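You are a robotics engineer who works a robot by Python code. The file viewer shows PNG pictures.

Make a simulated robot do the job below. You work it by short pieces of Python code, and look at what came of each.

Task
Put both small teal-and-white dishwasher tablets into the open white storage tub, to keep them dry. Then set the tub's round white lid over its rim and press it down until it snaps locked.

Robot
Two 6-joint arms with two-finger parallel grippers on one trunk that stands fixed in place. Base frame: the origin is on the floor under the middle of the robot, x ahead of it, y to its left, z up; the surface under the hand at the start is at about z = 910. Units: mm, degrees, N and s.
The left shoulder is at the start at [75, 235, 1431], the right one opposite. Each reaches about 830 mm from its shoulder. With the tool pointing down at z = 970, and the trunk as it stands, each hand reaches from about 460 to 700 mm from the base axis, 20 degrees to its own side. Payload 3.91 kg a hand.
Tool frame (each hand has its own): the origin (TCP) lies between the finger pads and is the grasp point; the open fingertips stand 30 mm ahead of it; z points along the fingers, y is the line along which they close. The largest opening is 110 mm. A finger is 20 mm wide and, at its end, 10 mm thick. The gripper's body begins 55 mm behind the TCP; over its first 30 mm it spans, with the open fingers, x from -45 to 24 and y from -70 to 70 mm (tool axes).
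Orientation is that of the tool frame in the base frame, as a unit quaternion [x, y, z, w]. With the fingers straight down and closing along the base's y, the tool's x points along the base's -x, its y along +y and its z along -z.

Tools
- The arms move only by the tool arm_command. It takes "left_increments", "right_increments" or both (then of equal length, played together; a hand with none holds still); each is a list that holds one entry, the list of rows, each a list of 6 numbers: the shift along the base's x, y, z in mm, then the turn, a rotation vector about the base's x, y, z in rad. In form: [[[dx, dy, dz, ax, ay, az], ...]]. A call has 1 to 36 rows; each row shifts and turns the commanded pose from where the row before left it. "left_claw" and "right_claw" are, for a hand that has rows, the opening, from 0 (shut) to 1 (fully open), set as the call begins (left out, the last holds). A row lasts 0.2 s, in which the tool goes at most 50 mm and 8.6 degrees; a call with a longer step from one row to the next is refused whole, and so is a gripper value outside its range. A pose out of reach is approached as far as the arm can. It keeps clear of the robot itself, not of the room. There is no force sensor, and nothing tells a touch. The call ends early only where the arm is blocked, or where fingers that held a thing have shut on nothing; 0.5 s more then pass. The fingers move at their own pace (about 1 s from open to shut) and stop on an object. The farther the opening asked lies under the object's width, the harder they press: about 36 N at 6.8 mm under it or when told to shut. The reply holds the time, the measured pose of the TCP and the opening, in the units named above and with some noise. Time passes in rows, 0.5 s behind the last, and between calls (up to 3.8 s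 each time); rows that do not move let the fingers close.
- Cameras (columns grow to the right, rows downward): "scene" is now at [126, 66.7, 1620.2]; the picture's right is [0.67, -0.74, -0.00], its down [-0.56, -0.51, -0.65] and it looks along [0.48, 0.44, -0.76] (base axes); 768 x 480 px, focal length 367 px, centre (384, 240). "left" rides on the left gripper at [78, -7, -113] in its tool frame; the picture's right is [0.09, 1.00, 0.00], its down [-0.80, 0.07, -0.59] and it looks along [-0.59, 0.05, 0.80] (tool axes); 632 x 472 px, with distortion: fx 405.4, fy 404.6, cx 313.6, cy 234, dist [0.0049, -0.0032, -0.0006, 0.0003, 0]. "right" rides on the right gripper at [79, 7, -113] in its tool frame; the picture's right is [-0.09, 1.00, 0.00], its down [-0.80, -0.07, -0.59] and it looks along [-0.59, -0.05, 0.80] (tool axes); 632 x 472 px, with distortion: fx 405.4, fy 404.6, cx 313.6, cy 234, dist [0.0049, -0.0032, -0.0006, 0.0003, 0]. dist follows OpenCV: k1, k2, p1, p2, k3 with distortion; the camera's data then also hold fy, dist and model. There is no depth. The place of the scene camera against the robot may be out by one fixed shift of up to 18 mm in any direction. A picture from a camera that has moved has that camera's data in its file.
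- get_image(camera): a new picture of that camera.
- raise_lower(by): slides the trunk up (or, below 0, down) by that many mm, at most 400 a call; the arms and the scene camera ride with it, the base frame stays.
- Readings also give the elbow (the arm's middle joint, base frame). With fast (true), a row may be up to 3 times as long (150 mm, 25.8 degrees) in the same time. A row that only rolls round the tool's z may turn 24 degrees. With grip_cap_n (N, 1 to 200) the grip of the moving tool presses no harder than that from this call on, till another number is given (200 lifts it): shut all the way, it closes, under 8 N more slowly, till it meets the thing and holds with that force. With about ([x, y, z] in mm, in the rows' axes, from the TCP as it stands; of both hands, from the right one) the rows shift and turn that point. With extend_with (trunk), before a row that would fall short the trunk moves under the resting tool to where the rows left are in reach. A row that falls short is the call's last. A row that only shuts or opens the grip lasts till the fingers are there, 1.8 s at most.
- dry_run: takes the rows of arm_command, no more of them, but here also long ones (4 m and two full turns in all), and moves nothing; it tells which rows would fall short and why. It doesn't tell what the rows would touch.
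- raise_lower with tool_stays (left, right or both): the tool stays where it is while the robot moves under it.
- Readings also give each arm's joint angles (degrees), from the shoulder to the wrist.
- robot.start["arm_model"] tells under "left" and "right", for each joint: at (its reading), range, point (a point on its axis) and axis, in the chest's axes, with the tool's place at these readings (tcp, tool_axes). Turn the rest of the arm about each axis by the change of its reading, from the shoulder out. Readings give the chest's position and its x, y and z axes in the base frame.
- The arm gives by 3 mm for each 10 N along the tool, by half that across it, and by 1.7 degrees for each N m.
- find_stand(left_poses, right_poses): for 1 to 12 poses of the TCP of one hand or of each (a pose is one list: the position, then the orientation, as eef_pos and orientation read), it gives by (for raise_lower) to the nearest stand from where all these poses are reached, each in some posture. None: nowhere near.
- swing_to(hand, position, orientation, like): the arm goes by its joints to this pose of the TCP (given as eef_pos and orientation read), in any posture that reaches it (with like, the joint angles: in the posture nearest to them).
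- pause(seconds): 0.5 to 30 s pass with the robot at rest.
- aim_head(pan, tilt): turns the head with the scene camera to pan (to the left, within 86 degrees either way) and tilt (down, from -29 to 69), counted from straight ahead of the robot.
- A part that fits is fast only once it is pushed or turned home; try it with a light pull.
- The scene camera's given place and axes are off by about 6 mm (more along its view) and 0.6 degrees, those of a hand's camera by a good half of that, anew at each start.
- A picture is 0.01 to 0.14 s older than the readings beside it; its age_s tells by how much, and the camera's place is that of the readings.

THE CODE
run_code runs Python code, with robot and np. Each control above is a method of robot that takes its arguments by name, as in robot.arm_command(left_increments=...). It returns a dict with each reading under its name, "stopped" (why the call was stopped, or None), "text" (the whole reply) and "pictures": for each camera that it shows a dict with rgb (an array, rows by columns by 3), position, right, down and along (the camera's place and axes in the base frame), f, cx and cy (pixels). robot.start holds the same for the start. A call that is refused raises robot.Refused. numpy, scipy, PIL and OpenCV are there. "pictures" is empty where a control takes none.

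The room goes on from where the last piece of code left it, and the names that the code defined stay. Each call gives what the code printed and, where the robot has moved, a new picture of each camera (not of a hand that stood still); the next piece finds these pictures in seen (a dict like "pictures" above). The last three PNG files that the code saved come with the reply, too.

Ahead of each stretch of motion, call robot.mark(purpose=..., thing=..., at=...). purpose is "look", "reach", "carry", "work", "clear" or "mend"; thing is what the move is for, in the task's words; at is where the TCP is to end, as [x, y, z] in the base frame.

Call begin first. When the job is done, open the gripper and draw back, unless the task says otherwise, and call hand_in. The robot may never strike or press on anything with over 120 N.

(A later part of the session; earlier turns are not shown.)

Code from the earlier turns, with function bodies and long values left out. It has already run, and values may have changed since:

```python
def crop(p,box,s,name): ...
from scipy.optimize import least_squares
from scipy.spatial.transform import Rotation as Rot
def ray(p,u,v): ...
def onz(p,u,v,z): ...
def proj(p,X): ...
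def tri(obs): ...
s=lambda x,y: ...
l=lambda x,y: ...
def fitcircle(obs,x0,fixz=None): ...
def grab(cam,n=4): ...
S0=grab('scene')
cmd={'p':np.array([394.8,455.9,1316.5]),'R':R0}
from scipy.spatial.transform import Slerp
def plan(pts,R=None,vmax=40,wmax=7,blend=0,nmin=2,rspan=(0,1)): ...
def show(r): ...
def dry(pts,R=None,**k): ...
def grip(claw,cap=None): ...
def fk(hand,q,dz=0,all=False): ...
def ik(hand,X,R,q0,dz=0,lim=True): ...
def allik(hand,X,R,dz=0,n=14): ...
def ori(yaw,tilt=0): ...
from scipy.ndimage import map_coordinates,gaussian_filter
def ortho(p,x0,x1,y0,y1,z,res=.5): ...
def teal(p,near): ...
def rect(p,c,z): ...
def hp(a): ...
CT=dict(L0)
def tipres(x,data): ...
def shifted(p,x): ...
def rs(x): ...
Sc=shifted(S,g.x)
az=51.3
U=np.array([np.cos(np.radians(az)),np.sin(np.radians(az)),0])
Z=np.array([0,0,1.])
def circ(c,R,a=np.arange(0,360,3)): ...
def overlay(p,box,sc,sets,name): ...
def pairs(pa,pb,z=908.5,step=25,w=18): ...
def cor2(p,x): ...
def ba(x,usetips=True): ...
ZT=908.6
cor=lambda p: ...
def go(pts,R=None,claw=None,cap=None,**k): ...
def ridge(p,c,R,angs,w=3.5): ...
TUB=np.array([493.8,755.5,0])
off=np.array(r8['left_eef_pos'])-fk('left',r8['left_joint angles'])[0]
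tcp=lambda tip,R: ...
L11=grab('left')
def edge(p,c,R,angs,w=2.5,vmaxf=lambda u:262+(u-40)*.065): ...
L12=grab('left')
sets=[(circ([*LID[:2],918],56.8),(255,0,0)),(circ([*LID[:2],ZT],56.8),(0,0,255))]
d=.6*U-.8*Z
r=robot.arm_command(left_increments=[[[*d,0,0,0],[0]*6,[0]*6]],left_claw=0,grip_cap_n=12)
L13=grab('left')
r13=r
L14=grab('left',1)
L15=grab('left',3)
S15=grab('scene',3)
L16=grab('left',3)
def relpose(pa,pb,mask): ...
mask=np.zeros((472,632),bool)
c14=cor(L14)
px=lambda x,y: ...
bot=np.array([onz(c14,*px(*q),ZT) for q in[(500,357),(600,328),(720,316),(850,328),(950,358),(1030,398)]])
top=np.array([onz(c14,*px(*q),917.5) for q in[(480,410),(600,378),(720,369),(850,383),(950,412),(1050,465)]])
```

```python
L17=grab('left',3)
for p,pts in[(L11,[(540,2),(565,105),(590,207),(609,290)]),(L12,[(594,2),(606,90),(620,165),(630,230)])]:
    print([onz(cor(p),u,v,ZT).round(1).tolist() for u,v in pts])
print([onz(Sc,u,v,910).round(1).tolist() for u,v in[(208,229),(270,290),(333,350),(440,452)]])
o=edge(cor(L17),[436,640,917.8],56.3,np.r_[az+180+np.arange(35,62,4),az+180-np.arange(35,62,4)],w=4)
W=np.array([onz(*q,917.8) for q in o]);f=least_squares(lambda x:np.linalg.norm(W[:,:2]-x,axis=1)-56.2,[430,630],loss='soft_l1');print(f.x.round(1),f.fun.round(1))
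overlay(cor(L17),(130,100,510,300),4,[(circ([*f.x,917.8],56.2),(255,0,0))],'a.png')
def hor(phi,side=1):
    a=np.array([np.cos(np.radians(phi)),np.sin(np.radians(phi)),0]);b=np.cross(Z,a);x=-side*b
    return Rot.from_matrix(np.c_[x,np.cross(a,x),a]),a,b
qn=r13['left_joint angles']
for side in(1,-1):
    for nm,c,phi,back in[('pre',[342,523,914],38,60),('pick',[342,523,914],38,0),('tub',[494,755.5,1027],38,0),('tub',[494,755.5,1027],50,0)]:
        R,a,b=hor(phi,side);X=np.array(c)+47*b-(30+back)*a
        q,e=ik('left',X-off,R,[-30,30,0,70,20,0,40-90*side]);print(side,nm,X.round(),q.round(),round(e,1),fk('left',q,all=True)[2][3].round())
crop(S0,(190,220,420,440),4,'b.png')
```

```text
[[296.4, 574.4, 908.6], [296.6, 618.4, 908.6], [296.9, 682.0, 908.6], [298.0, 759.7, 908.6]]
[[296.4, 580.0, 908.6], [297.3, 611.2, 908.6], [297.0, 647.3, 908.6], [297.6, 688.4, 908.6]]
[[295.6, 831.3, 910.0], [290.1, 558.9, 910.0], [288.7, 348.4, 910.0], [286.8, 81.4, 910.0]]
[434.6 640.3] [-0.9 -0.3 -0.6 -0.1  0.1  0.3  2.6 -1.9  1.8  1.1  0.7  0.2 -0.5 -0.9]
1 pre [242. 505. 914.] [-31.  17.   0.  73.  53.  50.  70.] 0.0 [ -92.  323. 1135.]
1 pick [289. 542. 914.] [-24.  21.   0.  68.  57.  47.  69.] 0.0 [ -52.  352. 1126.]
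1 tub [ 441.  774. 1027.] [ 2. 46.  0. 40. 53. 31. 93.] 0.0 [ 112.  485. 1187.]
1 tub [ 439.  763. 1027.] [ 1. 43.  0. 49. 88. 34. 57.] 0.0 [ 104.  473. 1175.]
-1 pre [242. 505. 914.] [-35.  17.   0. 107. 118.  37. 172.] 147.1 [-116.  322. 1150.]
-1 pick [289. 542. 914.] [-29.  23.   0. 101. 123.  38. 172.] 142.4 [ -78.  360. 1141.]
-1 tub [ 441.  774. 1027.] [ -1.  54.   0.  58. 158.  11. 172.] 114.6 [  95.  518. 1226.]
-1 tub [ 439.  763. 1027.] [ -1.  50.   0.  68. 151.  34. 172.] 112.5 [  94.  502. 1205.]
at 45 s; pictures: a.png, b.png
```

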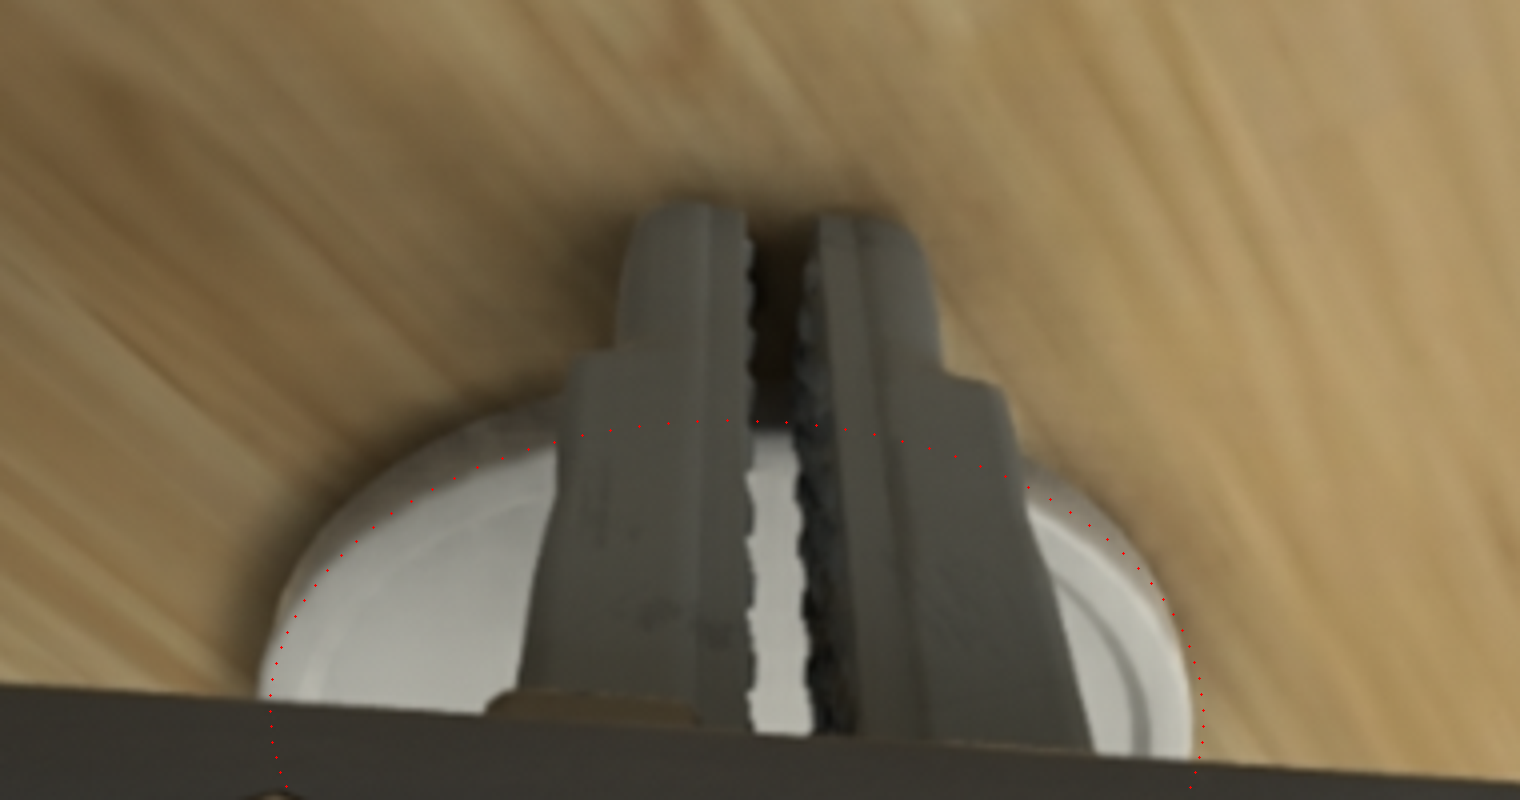

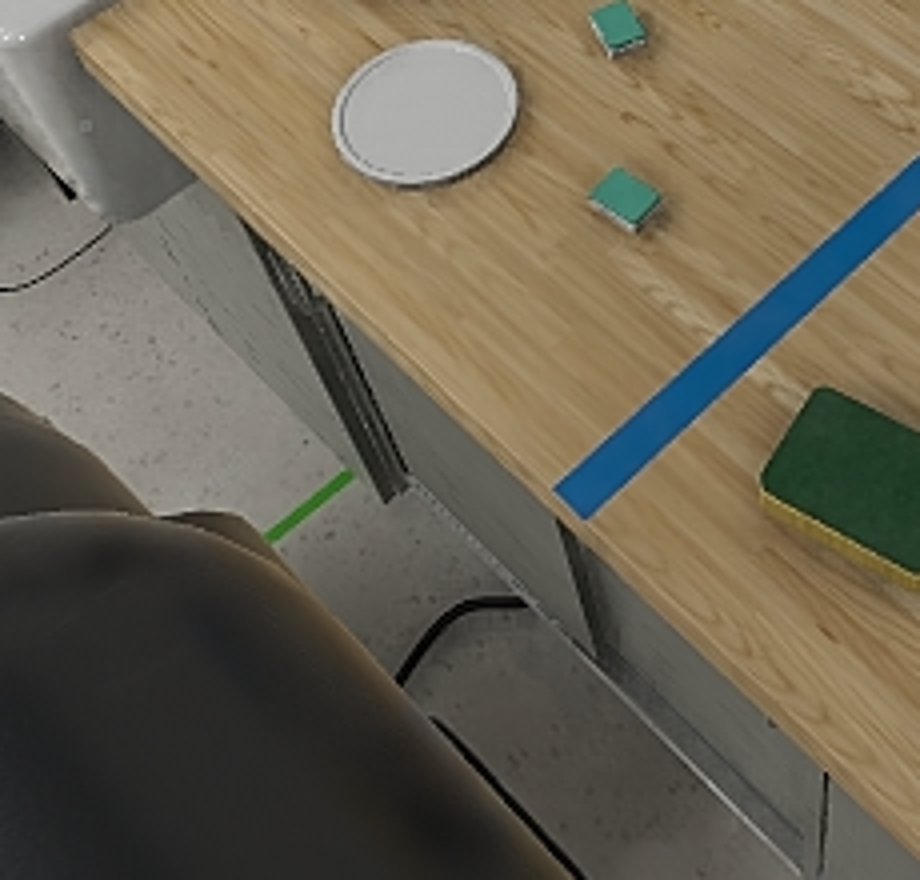

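```python
def planp(pts,R=None,tp=(0,0,30),**k):
    tp=np.array(tp,float);p0=cmd['p'].copy();Rs=cmd['R']
    cmd['p']=p0+Rs.apply(tp)
    try:rows,pe,Re=plan(pts,R,**k)
    finally:cmd['p']=p0
    t=p0+Rs.apply(tp);Rc=Rs;last=p0;out=[];tr=[]
    for w in rows:
        t=t+w[:3];Rc=Rot.from_rotvec(w[3:])*Rc;p=t-Rc.apply(tp);out.append(np.r_[p-last,w[3:]]);last=p;tr.append((p,Rc))
    return np.array(out),tr
def run(rows,tr,claw=None,cap=None):
    a=dict(left_increments=[np.asarray(rows).tolist()])
    if claw is not None:a['left_claw']=claw
    if cap is not None:a['grip_cap_n']=cap
    r=robot.arm_command(**a);cmd['p'],cmd['R']=tr[-1];show(r)
    if r['stopped']:cmd['p']=np.array(r['left_eef_pos']);cmd['R']=Rot.from_quat(r['left_orientation'])
    return r
BODY=np.array([[x,y,z] for x in(-45,-10,24) for y in np.linspace(-70,70,9) for z in(-55,-85)]+[[x,y,z] for x in(55,105) for y in(-30,20) for z in(-95,-145)])
def tubclear(p,R):
    W=p+R.apply(BODY);dr=np.linalg.norm(W[:,:2]-TUB[:2],axis=1)-55;dz=W[:,2]-1012
    return np.where((dr<0)&(dz<0),np.maximum(dr,dz),np.hypot(np.maximum(dr,0),np.maximum(dz,0))).min()
print('tape end',onz(Sc,190+555/4,220+489/4,910),onz(Sc,190+585/4,220+518/4,910))
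LID=np.array([435.8,640.2,0]);RD=ori(az,30)
t0=cmd['p']+cmd['R'].apply([0,0,30]);land=LID+62*U+916.2*Z
rows,tr=planp([t0-4*U+42*Z,land+36*Z,land],RD,blend=22,vmax=20,rspan=(.1,.7))
for p,R in tr:
    t=p+R.apply([0,0,30]);print(round((t-LID)@U),round(t[2]),round(tubclear(p,R)),end=' | ')
t=robot.dry_run(left_increments=[rows.tolist()])['text'];print(t)
if 'would fall short' not in t and min(tubclear(*q) for q in tr)>10:
    robot.mark(purpose='mend',thing='round white lid',at=tr[-1][0].round().tolist())
    r=run(rows,tr,claw=76/110,cap=200);L18=grab('left',2)
```

```text
tape end [294.18918238 366.98340856 910.        ] [293.81122809 344.28694884 910.        ]
-67 913 105 | -68 924 106 | -68 940 111 | -54 951 107 | -35 952 95 | -17 952 84 | 2 952 73 | 21 952 62 | 40 952 50 | 57 946 35 | 62 931 20 | 62 920 14 | 62 916 13 | every row is in reach
t 48.9 pos [465.5, 677.0, 943.2] cmd [465.2 676.9 942.2] rpy [-4.000e-02 -2.981e+01  5.128e+01] gap 76.0 stop None J [9.0, 45.9, 0.0, 57.3, 28.5, -50.7, 38.5] chest [6.2, 4.1, 1431.6]
at 49 s; pictures: scene, left
```

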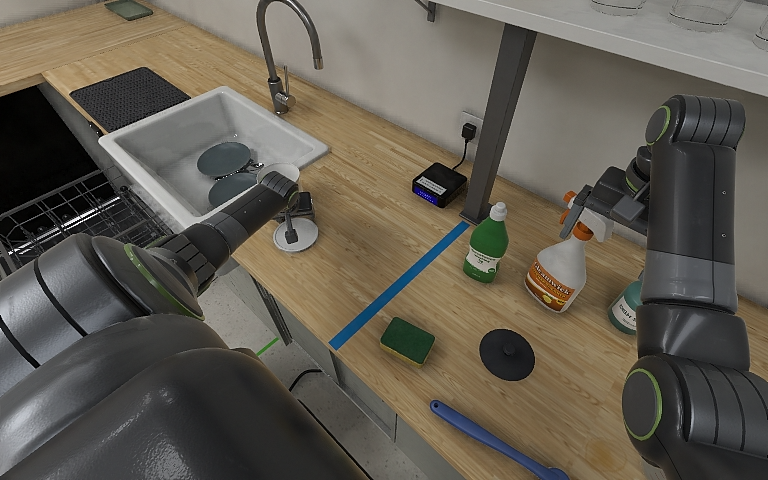

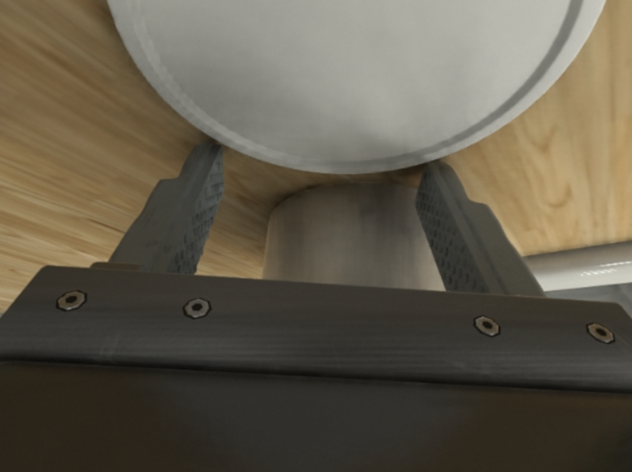

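```python
def lidfit(p,c0,angs,w=5,z=918):
    o=edge(cor(p),[c0[0],c0[1],z],56.8,angs,w=w);W=np.array([onz(*q,z) for q in o])
    f=least_squares(lambda x:np.linalg.norm(W[:,:2]-x[:2],axis=1)-x[2],[*c0[:2],56.8],loss='soft_l1',f_scale=.3);print(f.x.round(1),len(o),f.fun.std().round(2));return f.x
lidfit(L18,LID,az+np.arange(-100,101,6))
end=np.array([318,540,915.8])+55*U
rows,tr=planp([end],RD,vmax=15)
robot.mark(purpose='work',thing='round white lid',at=tr[-1][0].round().tolist())
r=run(rows,tr);L19=grab('left',3);S19=grab('scene',2)
x=lidfit(L19,[318,540],az+np.arange(-100,101,6))
```

```text
[436.8 641.6  56.5] 33 0.07
t 52.4 pos [345.0, 571.5, 944.2] cmd [343.  571.2 941.8] rpy [-4.000e-02 -2.981e+01  5.128e+01] gap 76.0 stop None J [-17.7, 44.7, 0.0, 95.4, 17.6, -59.4, 60.9] chest [5.6, 3.2, 1431.1]
[317.9 541.1  56.6] 34 0.12
at 52 s; pictures: scene, left
```

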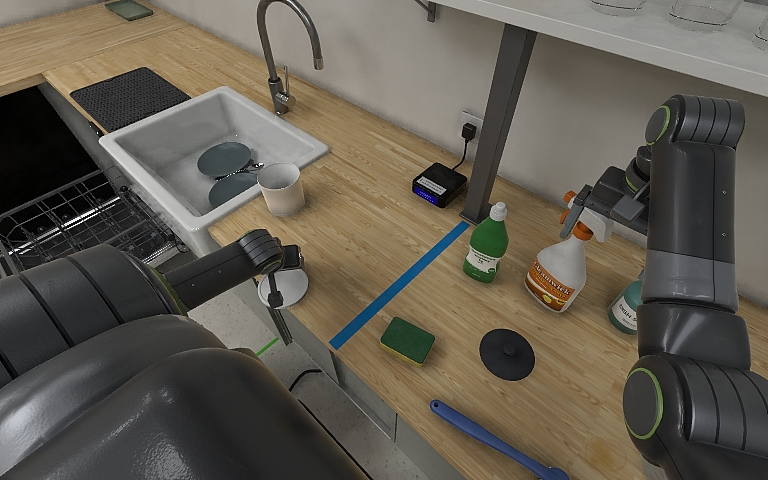

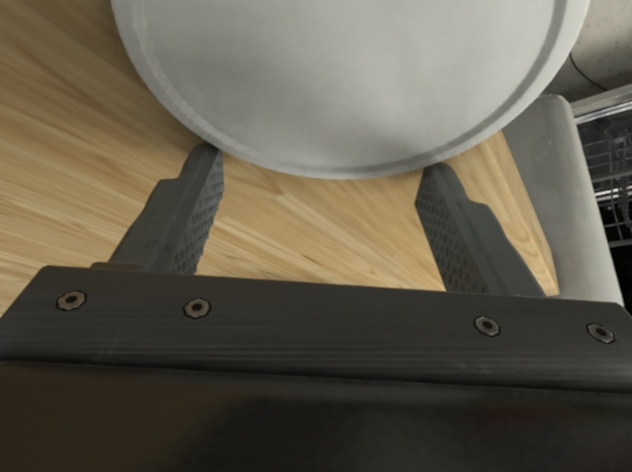

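```python
print([onz(cor(L19),u,v,ZT).round(1) for u,v in[(503,134),(530,203),(550,258)]])
LID=np.array([317.9,541.1,0]);PHI=42;RH,a_,b_=hor(PHI)
pick=LID+47*b_-(4+30)*a_+915*Z
def handpts(gap):
    g=gap/2
    F=[[x,s*y,z] for x in(-10,10) for s in(-1,1) for z,th in[(30,10),(15,10),(0,15),(-25,16),(-55,16)] for y in(g,g+th)]
    return np.vstack([F,BODY])
def clear(p,T,gap):
    W=p+handpts(gap)@T.T
    dx=296-W[:,0];dz=W[:,2]-910;c=np.where((dx<0)&(dz<0),np.maximum(dx,dz),np.hypot(np.maximum(dx,0),np.maximum(dz,0))).min()
    dr=np.linalg.norm(W[:,:2]-LID[:2],axis=1)-57;dz=np.abs(W[:,2]-914)-5;l=np.where((dr<0)&(dz<0),np.maximum(dr,dz),np.hypot(np.maximum(dr,0),np.maximum(dz,0))).min()
    return round(c),round(l)
qn=np.array(r['left_joint angles']);off=np.array(r['left_eef_pos'])-fk('left',qn)[0];print(off)
up=cmd['p']+np.array([0,0,55])
q1,e=ik('left',up-off,RD,qn)
for back in(65,):
    pre=pick-back*a_;q2,e=ik('left',pre-off,RH,[-31,17,0,73,53,50,70]);print(pre,q1.round(),q2.round(),e)
    for t in np.linspace(0,1,13):
        X,T,pts=fk('left',q1+(q2-q1)*t,all=True);print((X+off).round(),T[:,2].round(2),clear(X+off,T,40),pts[5].round())
```

```text
[array([289.6, 606. , 908.6]), array([290. , 666.2, 908.6]), array([291.5, 749.3, 908.6])]
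[ 4.22828262  2.68428616 -0.65825562]
[212.87952378 509.78387677 915.        ] [-20.  53.   0. 104.  23. -65.  67.] [-33.  16.   0.  74.  56.  52.  69.] 4.21111531250006e-12
[343. 571. 997.] [ 0.31  0.39 -0.87] (56, 47) [ 279.  494. 1162.]
[349. 552. 973.] [ 0.41  0.29 -0.87] (27, 18) [ 268.  495. 1138.]
[354. 535. 954.] [ 0.5   0.2  -0.84] (5, -4) [ 254.  494. 1115.]
[357. 519. 940.] [ 0.59  0.13 -0.79] (-11, -4) [ 240.  491. 1091.]
[358. 507. 930.] [ 0.68  0.1  -0.72] (-23, -4) [ 224.  486. 1068.]
[356. 499. 924.] [ 0.76  0.09 -0.64] (-30, -4) [ 207.  480. 1046.]
[351. 495. 919.] [ 0.83  0.11 -0.55] (-33, -4) [ 189.  472. 1024.]
[342. 494. 917.] [ 0.88  0.16 -0.45] (-34, -4) [ 170.  461. 1003.]
[327. 497. 916.] [ 0.91  0.24 -0.35] (-34, 1) [151. 449. 983.]
[307. 501. 915.] [ 0.91  0.33 -0.25] (-32, 5) [130. 435. 964.]
[281. 505. 915.] [ 0.88  0.44 -0.16] (-13, 10) [110. 418. 946.]
[250. 509. 915.] [ 0.83  0.56 -0.08] (18, 13) [ 89. 400. 930.]
[213. 510. 915.] [ 0.74  0.67 -0.  ] (54, 25) [ 67. 380. 916.]
at 52 s; pictures: none, as the robot has not moved
```

```python
def jpath(tips,qa,qb,Rend,n,wspan=(.08,.95),blend=50):
    p0=cmd['p'].copy();Rs=cmd['R'];tp=np.array([0,0,30.])
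    cmd['p']=p0+Rs.apply(tp)
    try:rows,_,_=plan(tips,None,blend=blend,nmin=n,vmax=60)
    finally:cmd['p']=p0
    T=p0+Rs.apply(tp)+np.cumsum(rows[:,:3],0);n=len(T)
    Ea=(Rs*Rot.from_matrix(fk('left',qa)[1]).inv()).as_rotvec();Eb=(Rend*Rot.from_matrix(fk('left',qb)[1]).inv()).as_rotvec()
    q=qa.copy();tr=[];out=[];lp,lR=p0,Rs;qs=[]
    for i,t in enumerate(T):
        u=np.clip(((i+1)/n-wspan[0])/(wspan[1]-wspan[0]),0,1);u=.5*u+.5*u*u*(3-2*u)
        q[4:]=qa[4:]+(qb-qa)[4:]*u
        def res(x):
            qq=q.copy();qq[[0,1,3]]=x;X,M_=fk('left',qq);return X+off+M_@tp-t
        q[[0,1,3]]=least_squares(res,q[[0,1,3]]).x
        R=Rot.from_rotvec(Ea*(1-u)+Eb*u)*Rot.from_matrix(fk('left',q)[1])
        if i==n-1:R=Rend
        p=t-R.apply(tp);out.append(np.r_[p-lp,(R*lR.inv()).as_rotvec()]);lp,lR=p,R;tr.append((p,R));qs.append(q.copy())
    return np.array(out),tr,qs
t0=cmd['p']+cmd['R'].apply([0,0,30]);pre=pick-60*a_;tpre=pre+30*a_
q2,e=ik('left',pre-off,RH,[-31,17,0,73,53,50,70])
rows,tr,qs=jpath([t0+np.array([3,3,75]),tpre+np.array([-5,-5,85]),tpre],qn.astype(float),q2,RH,19,wspan=(.08,1),blend=50)
for (p,R),q,w in zip(tr,qs,rows):print(p.round(),q.round(),clear(p,R.as_matrix(),76),clear(p,R.as_matrix(),40),round(np.degrees(np.linalg.norm(w[3:])),1))
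print(robot.dry_run(left_increments=[rows.tolist()])['text'])
```

```text
[343. 571. 944.] [-18.  45.   0.  96.  18. -59.  61.] (3, 2) (3, -4) 0.2
[343. 572. 951.] [-19.  46.   0.  97.  18. -58.  61.] (9, 3) (10, 1) 1.8
[341. 573. 961.] [-22.  48.   0.  99.  20. -54.  61.] (18, 11) (19, 10) 3.7
[340. 574. 975.] [-25.  51.   0. 101.  21. -48.  62.] (30, 23) (32, 23) 4.3
[335. 574. 990.] [-28.  55.   0. 103.  24. -43.  62.] (44, 38) (47, 38) 4.7
[ 326.  572. 1004.] [-33.  60.   0. 105.  26. -36.  63.] (58, 50) (60, 51) 4.7
[ 312.  568. 1013.] [-38.  64.   0. 106.  28. -29.  63.] (65, 58) (68, 59) 4.3
[ 297.  563. 1017.] [-42.  67.   0. 106.  31. -21.  64.] (67, 59) (71, 62) 4.1
[ 280.  558. 1018.] [-46.  68.   0. 106.  34. -14.  64.] (69, 57) (72, 61) 4.7
[ 264.  552. 1018.] [-50.  68.   0. 105.  36.  -6.  65.] (73, 55) (75, 60) 5.9
[ 246.  545. 1017.] [-52.  65.   0. 104.  39.   2.  65.] (78, 54) (80, 58) 8.1
[ 229.  538. 1010.] [-53.  58.   0. 102.  42.  10.  66.] (83, 51) (83, 55) 12.2
[215. 530. 995.] [-52.  48.   0.  99.  45.  18.  66.] (81, 46) (81, 48) 16.0
[210. 524. 975.] [-49.  37.   0.  94.  47.  25.  67.] (74, 38) (73, 38) 15.6
[210. 520. 956.] [-45.  30.   0.  89.  50.  32.  67.] (67, 33) (64, 29) 12.7
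[212. 518. 939.] [-41.  24.   0.  84.  52.  38.  68.] (61, 30) (58, 24) 9.9
[214. 516. 927.] [-37.  21.   0.  79.  54.  44.  68.] (56, 33) (54, 22) 7.7
[215. 514. 918.] [-35.  18.   0.  76.  55.  48.  68.] (53, 36) (52, 22) 5.9
[217. 513. 915.] [-33.  17.   0.  73.  57.  52.  69.] (50, 36) (50, 22) 4.4
every row is in reach
at 52 s; pictures: scene
```

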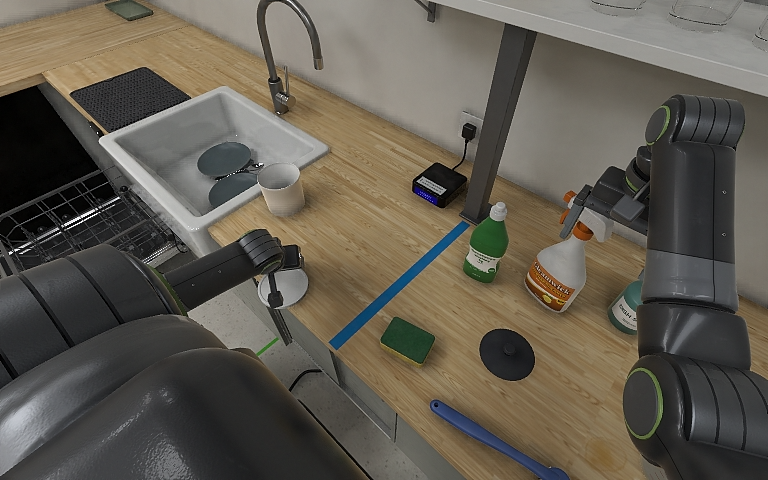

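```python
def resample(tr,vmax=28,wmax=7.5):
    Ps=np.array([cmd['p']]+[p for p,R in tr]);Rs=Rot.concatenate([cmd['R']]+[R for p,R in tr])
    ds=np.maximum(np.linalg.norm(np.diff(Ps,axis=0),axis=1)/vmax,np.degrees((Rs[1:]*Rs[:-1].inv()).magnitude())/wmax)+1e-9
    sl=np.r_[0,np.cumsum(ds)];sp=Slerp(sl,Rs)
    for n in range(3,37):
        t=np.arange(n)+.5;w=np.sin(np.minimum(1,np.minimum(t,n-t)/3)*np.pi/2)
        if (w/w.sum()).max()*sl[-1]<=1:break
    u=np.clip(np.cumsum(w)/w.sum()*sl[-1],0,sl[-1]);out=[];t2=[];lp,lR=cmd['p'],cmd['R']
    for x in u:
        p=np.array([np.interp(x,sl,Ps[:,k]) for k in range(3)]);R=sp(x);out.append(np.r_[p-lp,(R*lR.inv()).as_rotvec()]);t2.append((p,R));lp,lR=p,R
    return np.array(out),t2
rows,tr,qs=jpath([t0+np.array([3,3,62]),tpre+np.array([5,0,62]),tpre],qn.astype(float),q2,RH,36,wspan=(.06,.92),blend=48)
rows,tr=resample(tr);q=qn
for (p,R),w in zip(tr,rows):
    q,e=ik('left',p-off,R,q);print(p.round(),q.round(),clear(p,R.as_matrix(),76),round(np.degrees(np.linalg.norm(w[3:])),1))
t=robot.dry_run(left_increments=[rows.tolist()])['text'];print(t)
```

```text
[343. 572. 946.] [-19.  45.   0.  96.  18. -58.  61.] (5, 3) 1.1
[341. 573. 957.] [-22.  48.   0.  98.  20. -52.  61.] (13, 7) 5.1
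[336. 574. 975.] [-27.  53.   0. 100.  24. -42.  62.] (28, 22) 7.0
[323. 572. 992.] [-33.  58.   0. 102.  28. -30.  63.] (42, 35) 7.2
[303. 567. 999.] [-39.  61.   0. 102.  32. -18.  64.] (45, 36) 7.1
[287. 561. 998.] [-43.  60.   0. 101.  35.  -9.  65.] (44, 32) 7.2
[274. 557. 996.] [-45.  58.   0.  99.  35.  -1.  68.] (45, 27) 7.2
[263. 552. 994.] [-46.  55.   0.  98.  41.   5.  64.] (47, 24) 7.2
[253. 547. 992.] [-47.  52.   0.  97.  43.  11.  65.] (50, 22) 7.2
[245. 543. 988.] [-47.  48.   0.  96.  44.  15.  66.] (52, 20) 7.2
[237. 538. 984.] [-47.  44.   0.  94.  46.  20.  66.] (54, 19) 7.2
[231. 534. 978.] [-46.  39.   0.  93.  47.  24.  67.] (55, 20) 7.2
[225. 529. 971.] [-45.  35.   0.  91.  49.  28.  67.] (55, 19) 7.2
[221. 525. 963.] [-44.  31.   0.  89.  50.  33.  67.] (55, 20) 7.2
[218. 521. 953.] [-42.  27.   0.  86.  52.  37.  67.] (55, 21) 7.2
[216. 518. 942.] [-39.  23.   0.  82.  53.  42.  68.] (54, 22) 7.2
[216. 515. 930.] [-36.  19.   0.  78.  55.  47.  68.] (52, 26) 7.0
[217. 514. 921.] [-34.  17.   0.  75.  56.  51.  69.] (50, 31) 5.1
[217. 513. 915.] [-33.  17.   0.  73.  57.  52.  69.] (50, 36) 1.0
every row is in reach
at 52 s; pictures: scene
```

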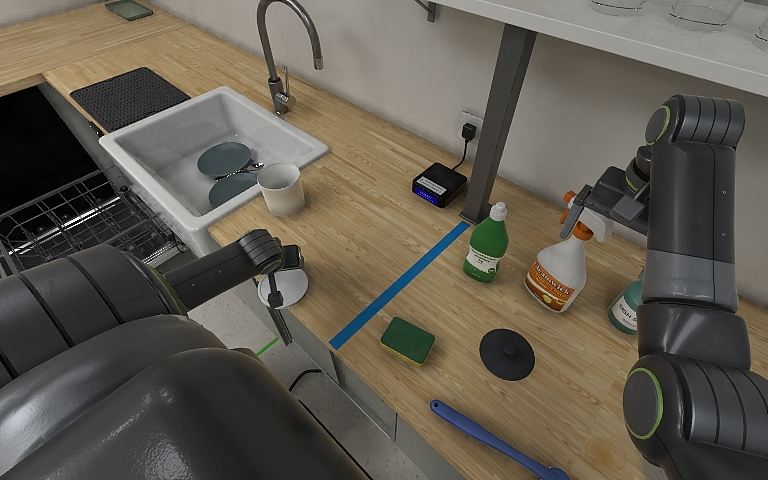

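```python
pre=pick-70*a_;tpre=pre+30*a_
q2,e=ik('left',pre-off,RH,[-31,17,0,73,53,50,70])
rows,tr,qs=jpath([t0+np.array([3,3,76]),tpre+np.array([-4,2,76]),tpre],qn.astype(float),q2,RH,36,wspan=(.06,.9),blend=48)
rows,tr=resample(tr)
cl=[clear(p,R.as_matrix(),76) for p,R in tr];print(cl)
t=robot.dry_run(left_increments=[rows.tolist()])['text'];print(t)
if 'would fall short' not in t and min(c[1] for c in cl[3:])>=28:
    robot.mark(purpose='reach',thing='round white lid',at=pick.round().tolist())
    r=run(rows,tr);L20=grab('left',3);r20=r
    sets=[(circ([*LID[:2],918],56.8),(255,0,0)),(circ([*LID[:2],ZT],56.8),(0,0,255)),(np.array([[296,y,ZT] for y in range(450,830,5)]),(0,255,0))]
    overlay(cor(L20),(0,0,632,300),2,sets,'a.png')
```

```text
[(5, 3), (15, 8), (32, 26), (51, 45), (60, 53), (59, 49), (60, 44), (63, 41), (66, 40), (69, 39), (71, 38), (73, 38), (74, 38), (73, 37), (71, 36), (68, 34), (65, 32), (61, 32), (58, 36), (58, 41)]
every row is in reach
t 56.7 pos [210.1, 506.1, 916.8] cmd [209.2 506.4 915. ] rpy [-89.92   0.21 132.31] gap 76.0 stop None J [-33.7, 15.7, 0.0, 74.6, 56.4, 52.2, 68.3] chest [3.6, 1.9, 1431.1]
at 57 s; pictures: scene, left, a.png
```

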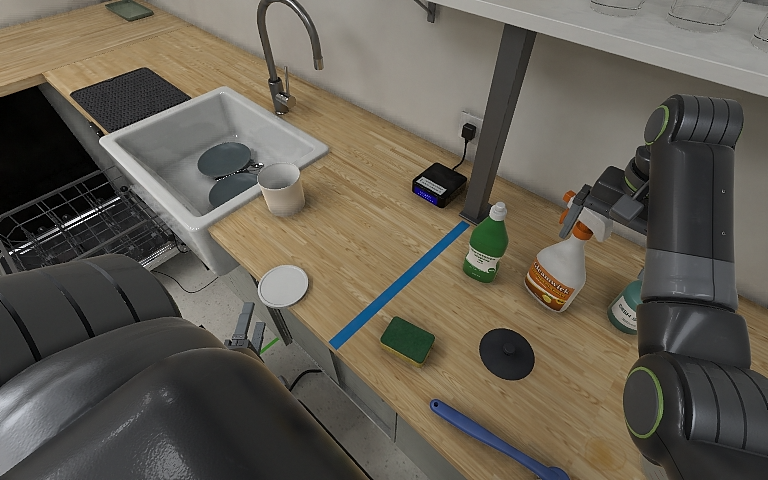

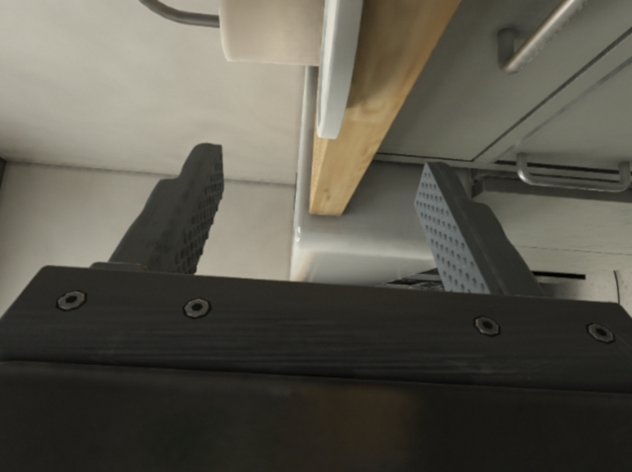

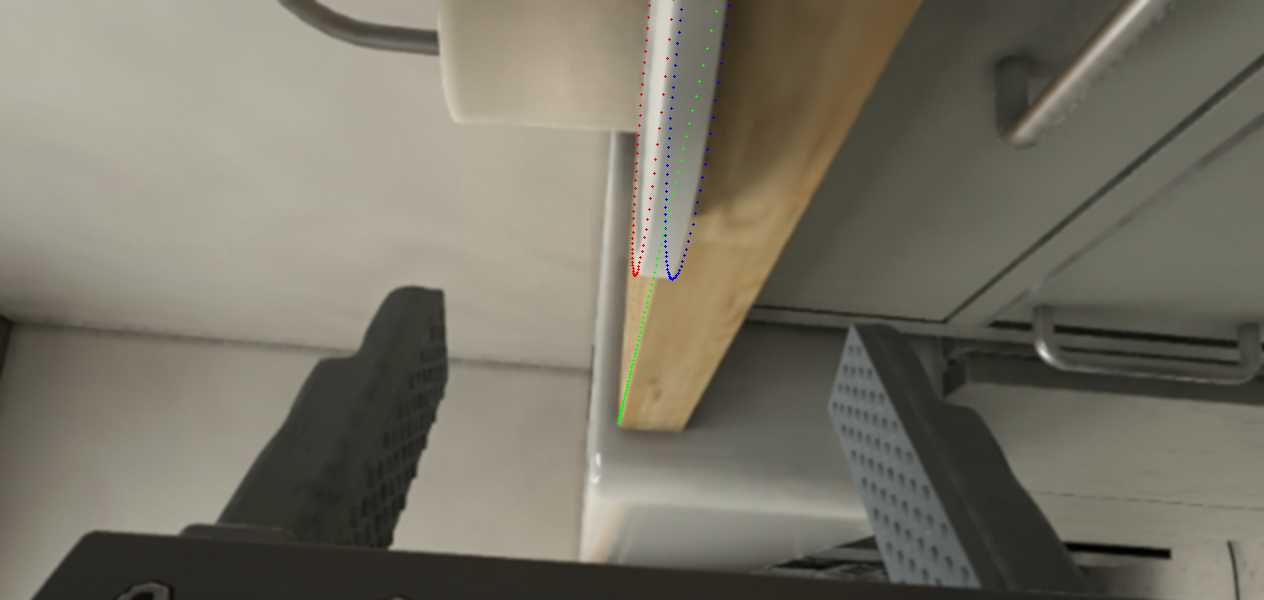

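```python
pick=LID+47*b_-34*a_+913*Z
r=go([pick],RH,claw=22/110,vmax=15);L21=grab('left',3);r21=r
overlay(cor(L21),(220,0,430,290),4,sets,'a.png')
print(L21['position']-RH.apply(CT['position']))
```

```text
t 58.2 pos [263.3, 554.3, 914.8] cmd [261.2 553.3 913. ] rpy [-8.974e+01  2.000e-02  1.322e+02] gap 22.0 stop None J [-26.0, 21.2, 0.0, 68.3, 61.4, 49.4, 67.9] chest [3.9, 2.2, 1431.1]
[263.33180695 555.51088103 915.5       ]
at 58 s; pictures: scene, left, a.png
```

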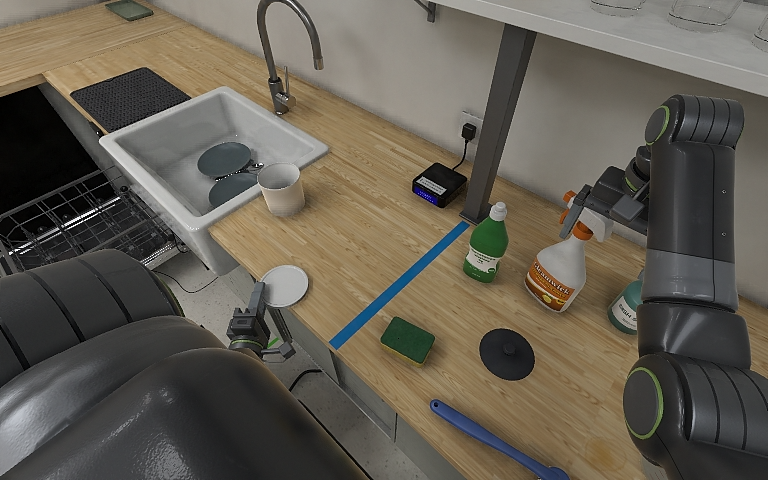

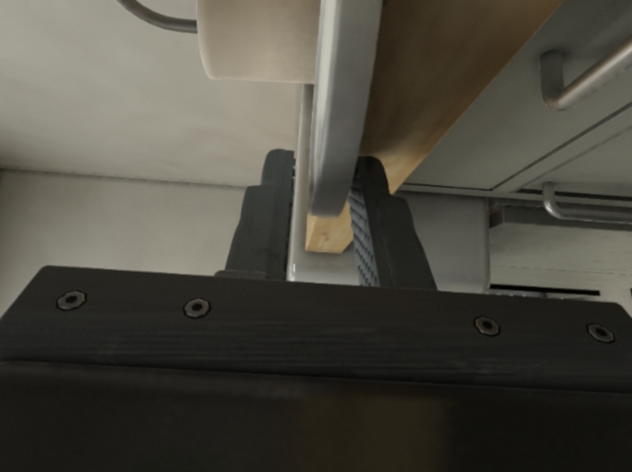

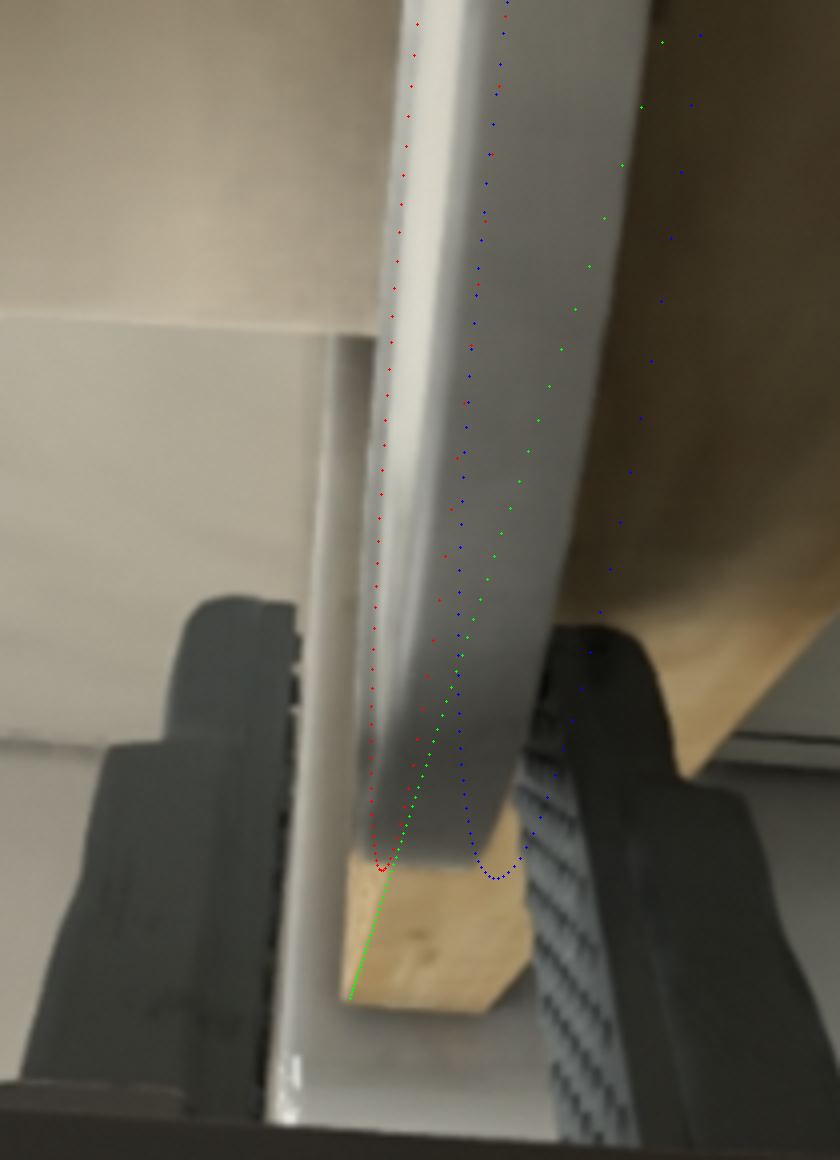

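```python
r=grip(0,cap=25);L22=grab('left',3);r22=r;S22=grab('scene',2)
overlay(cor(L22),(220,0,430,290),4,[],'a.png');crop(S22,(225,255,325,345),9,'b.png')
```

```text
t 59.5 pos [263.2, 554.2, 915.3] cmd [261.2 553.3 913. ] rpy [-8.9820e+01 -1.0000e-02  1.3202e+02] gap 9.0 stop None J [-26.0, 21.2, 0.0, 68.4, 61.5, 49.3, 67.8] chest [3.7, 1.8, 1431.1]
at 60 s; pictures: scene, left, a.png, b.png
```

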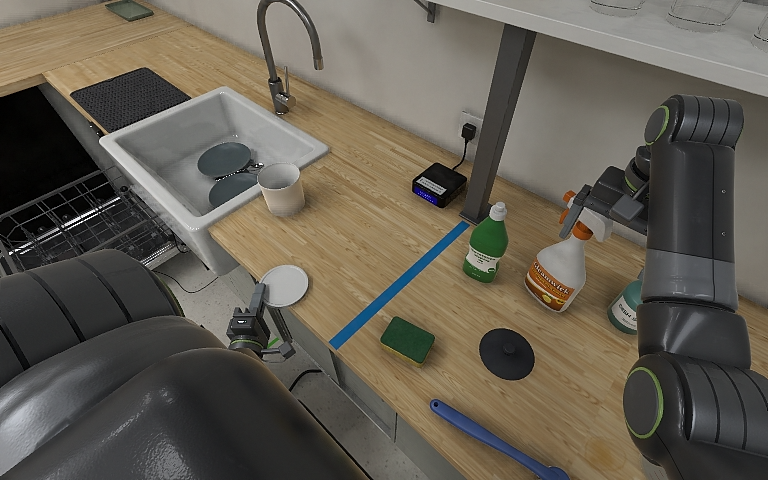

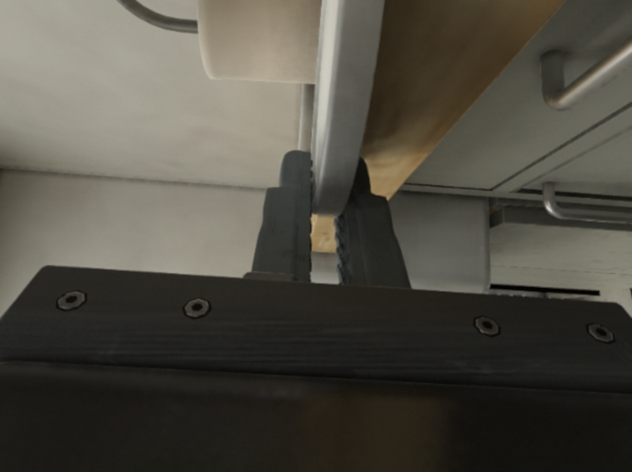

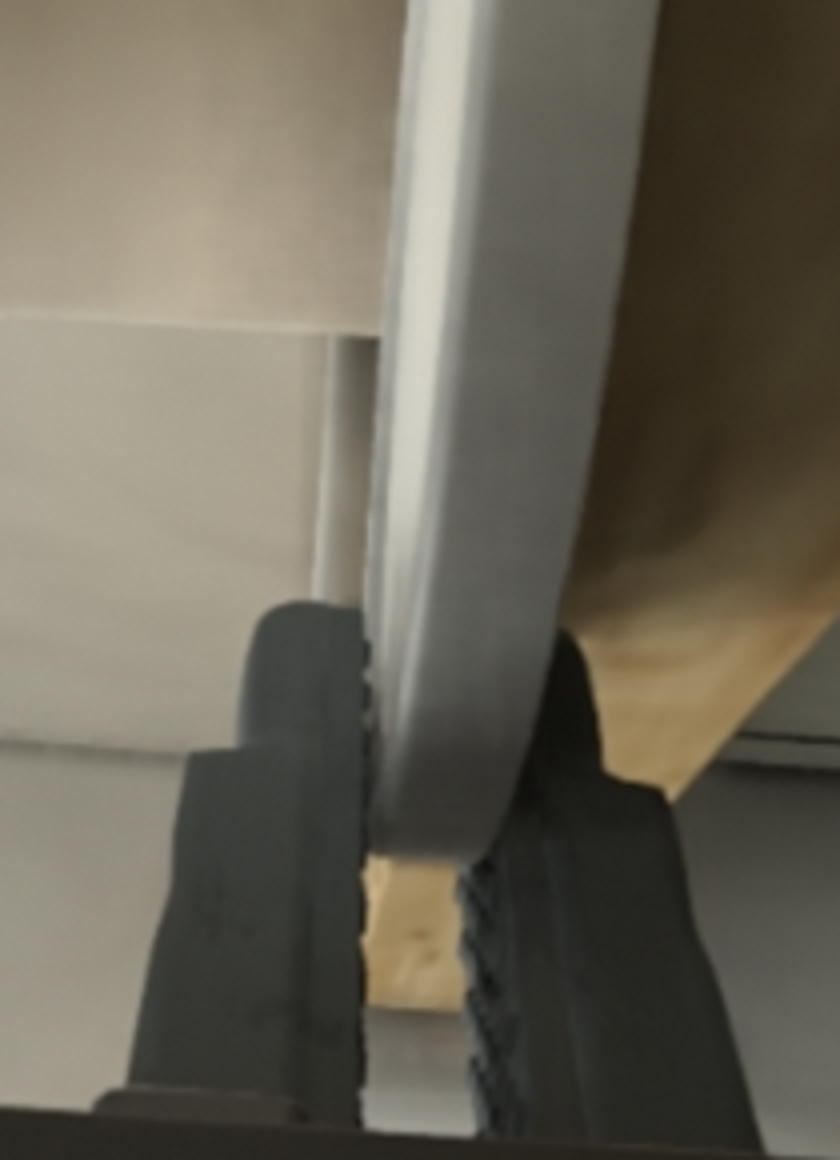

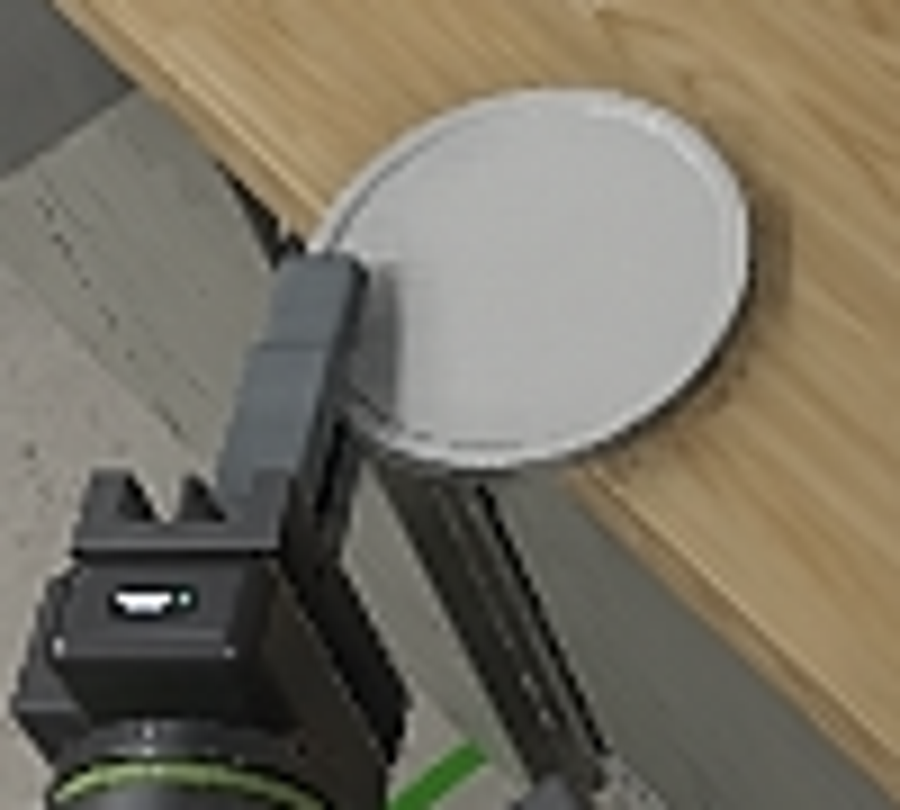

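```python
Rm=Rot.from_quat(r22['left_orientation']);LC=Rm.inv().apply(np.array([317.9,541.1,0])+r22['left_eef_pos'][2]*Z-np.array(r22['left_eef_pos']));LC[1]=0;print(LC)
d_=-.5*a_+.866*b_;TILT=11.3
RT=Rot.from_rotvec(np.cross(d_,Z)*np.radians(TILT))*RH
PF=LC+RH.inv().apply(-55.3*d_-4.6*Z)
RIM=1012.5
place=TUB-57*d_+(RIM-3)*Z-RT.apply(PF);print(place,place+RT.apply(LC))
hov=place+16*Z
p0=cmd['p']
rows,tr=planp([p0+42*Z,p0+np.array([30,10,105]),np.array([*(p0[:2]*.55+hov[:2]*.45),hov[2]+12]),hov+12*Z,hov],RT,tp=(0,0,0),blend=25,vmax=22,rspan=(.4,.95))
q=np.array(r22['left_joint angles'])
for p,R in tr:
    q,e=ik('left',p-off,R,q);print(p.round(),q.round(),clear(p,R.as_matrix(),9)[0],round(tubclear(p,R)))
t=robot.dry_run(left_increments=[rows.tolist()+[[0,0,-16,0,0,0],[*(35*d_),0,0,0]]])['text'];print(t)
```

```text
[46.34633126  0.         31.87014392]
[ 443.63132401  767.14583294 1035.83307782] [ 497.29346762  754.36495262 1024.84617944]
[261. 553. 915.] [-27.  21.   0.  69.  61.  49.  68.] 6 309
[261. 553. 922.] [-28.  22.   0.  71.  63.  49.  66.] 6 309
[261. 553. 934.] [-29.  22.   0.  75.  65.  48.  64.] 11 308
[263. 554. 949.] [-30.  23.   0.  79.  68.  47.  61.] 25 307
[267. 555. 966.] [-32.  24.   0.  83.  73.  46.  56.] 42 303
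[275. 558. 984.] [-33.  26.   0.  88.  77.  45.  52.] 46 295
[ 284.  561. 1003.] [-33.  28.   0.  91.  83.  44.  47.] 43 286
[ 294.  570. 1019.] [-33.  31.   0.  94.  88.  44.  43.] 47 272
[ 304.  585. 1030.] [-32.  34.   0.  94.  92.  44.  42.] 52 255
[ 314.  602. 1038.] [-31.  37.   0.  94.  96.  44.  41.] 59 237
[ 324.  618. 1047.] [-30.  40.   0.  93. 100.  43.  39.] 67 219
[ 334.  634. 1056.] [-29.  43.   0.  92. 104.  43.  37.] 76 201
[ 346.  651. 1062.] [-28.  45.   0.  91. 107.  42.  36.] 82 182
[ 359.  667. 1064.] [-25.  47.   0.  88. 108.  40.  35.] 85 162
[ 372.  683. 1064.] [-23.  48.   0.  84. 109.  38.  35.] 85 142
[ 386.  699. 1064.] [-20.  49.   0.  80. 110.  35.  35.] 85 121
[ 399.  715. 1064.] [-17.  50.   0.  76. 110.  33.  35.] 86 102
[ 412.  731. 1064.] [-14.  50.   0.  72. 109.  30.  35.] 86 83
[ 424.  744. 1064.] [-11.  51.   0.  68. 107.  28.  36.] 86 66
[ 434.  756. 1063.] [ -8.  51.   0.  64. 105.  25.  37.] 86 52
[ 441.  764. 1060.] [ -6.  50.   0.  60. 100.  24.  41.] 82 43
[ 443.  767. 1054.] [-4. 50.  0. 57. 96. 23. 44.] 77 37
[ 444.  767. 1052.] [-4. 49.  0. 57. 95. 23. 46.] 75 37
every row is in reach
at 60 s; pictures: scene
```

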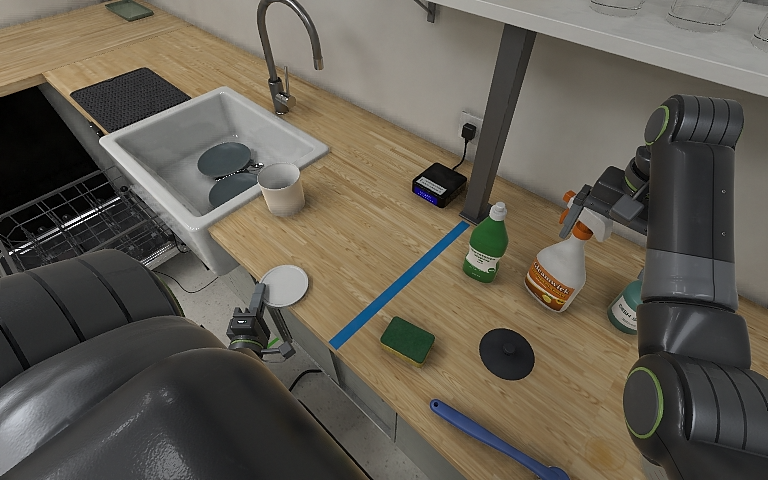

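```python
rows,tr=planp([p0+34*Z,p0+np.array([40,14,100]),np.array([*(p0[:2]*.5+hov[:2]*.5),hov[2]+10]),hov+10*Z,hov],RT,tp=(0,0,0),blend=22,vmax=22,rspan=(.4,.95))
print([clear(p,R.as_matrix(),9)[0] for p,R in tr])
robot.mark(purpose='carry',thing='round white lid',at=place.round().tolist())
r=run(rows,tr);L23=grab('left',3);S23=grab('scene',3);r23=r
def lidsets(r):
    R=Rot.from_quat(r['left_orientation']);p=np.array(r['left_eef_pos']);a=np.radians(np.arange(0,360,3))
    return [(p+R.apply(LC+np.c_[56.8*np.cos(a),np.full(len(a),y),56.8*np.sin(a)]),col) for y,col in[(-4.7,(255,0,0)),(4.7,(0,0,255))]]
ts=[(circ([*TUB[:2],RIM],54.4),(0,200,0))]
overlay(cor(L23),(220,0,520,290),4,lidsets(r)+ts,'a.png');crop(S23,(225,145,325,235),10,'b.png')
```

```text
[6, 6, 12, 26, 41, 37, 34, 40, 47, 56, 65, 74, 81, 83, 83, 83, 84, 84, 84, 82, 77, 75]
t 65.0 pos [443.5, 768.2, 1053.4] cmd [ 443.6  767.1 1051.8] rpy [-84.16  -9.58 131.44] gap 8.9 stop None J [-4.2, 49.5, 0.0, 57.4, 95.5, 23.4, 45.0] chest [5.3, 3.5, 1432.5]
at 65 s; pictures: scene, left, a.png, b.png
```

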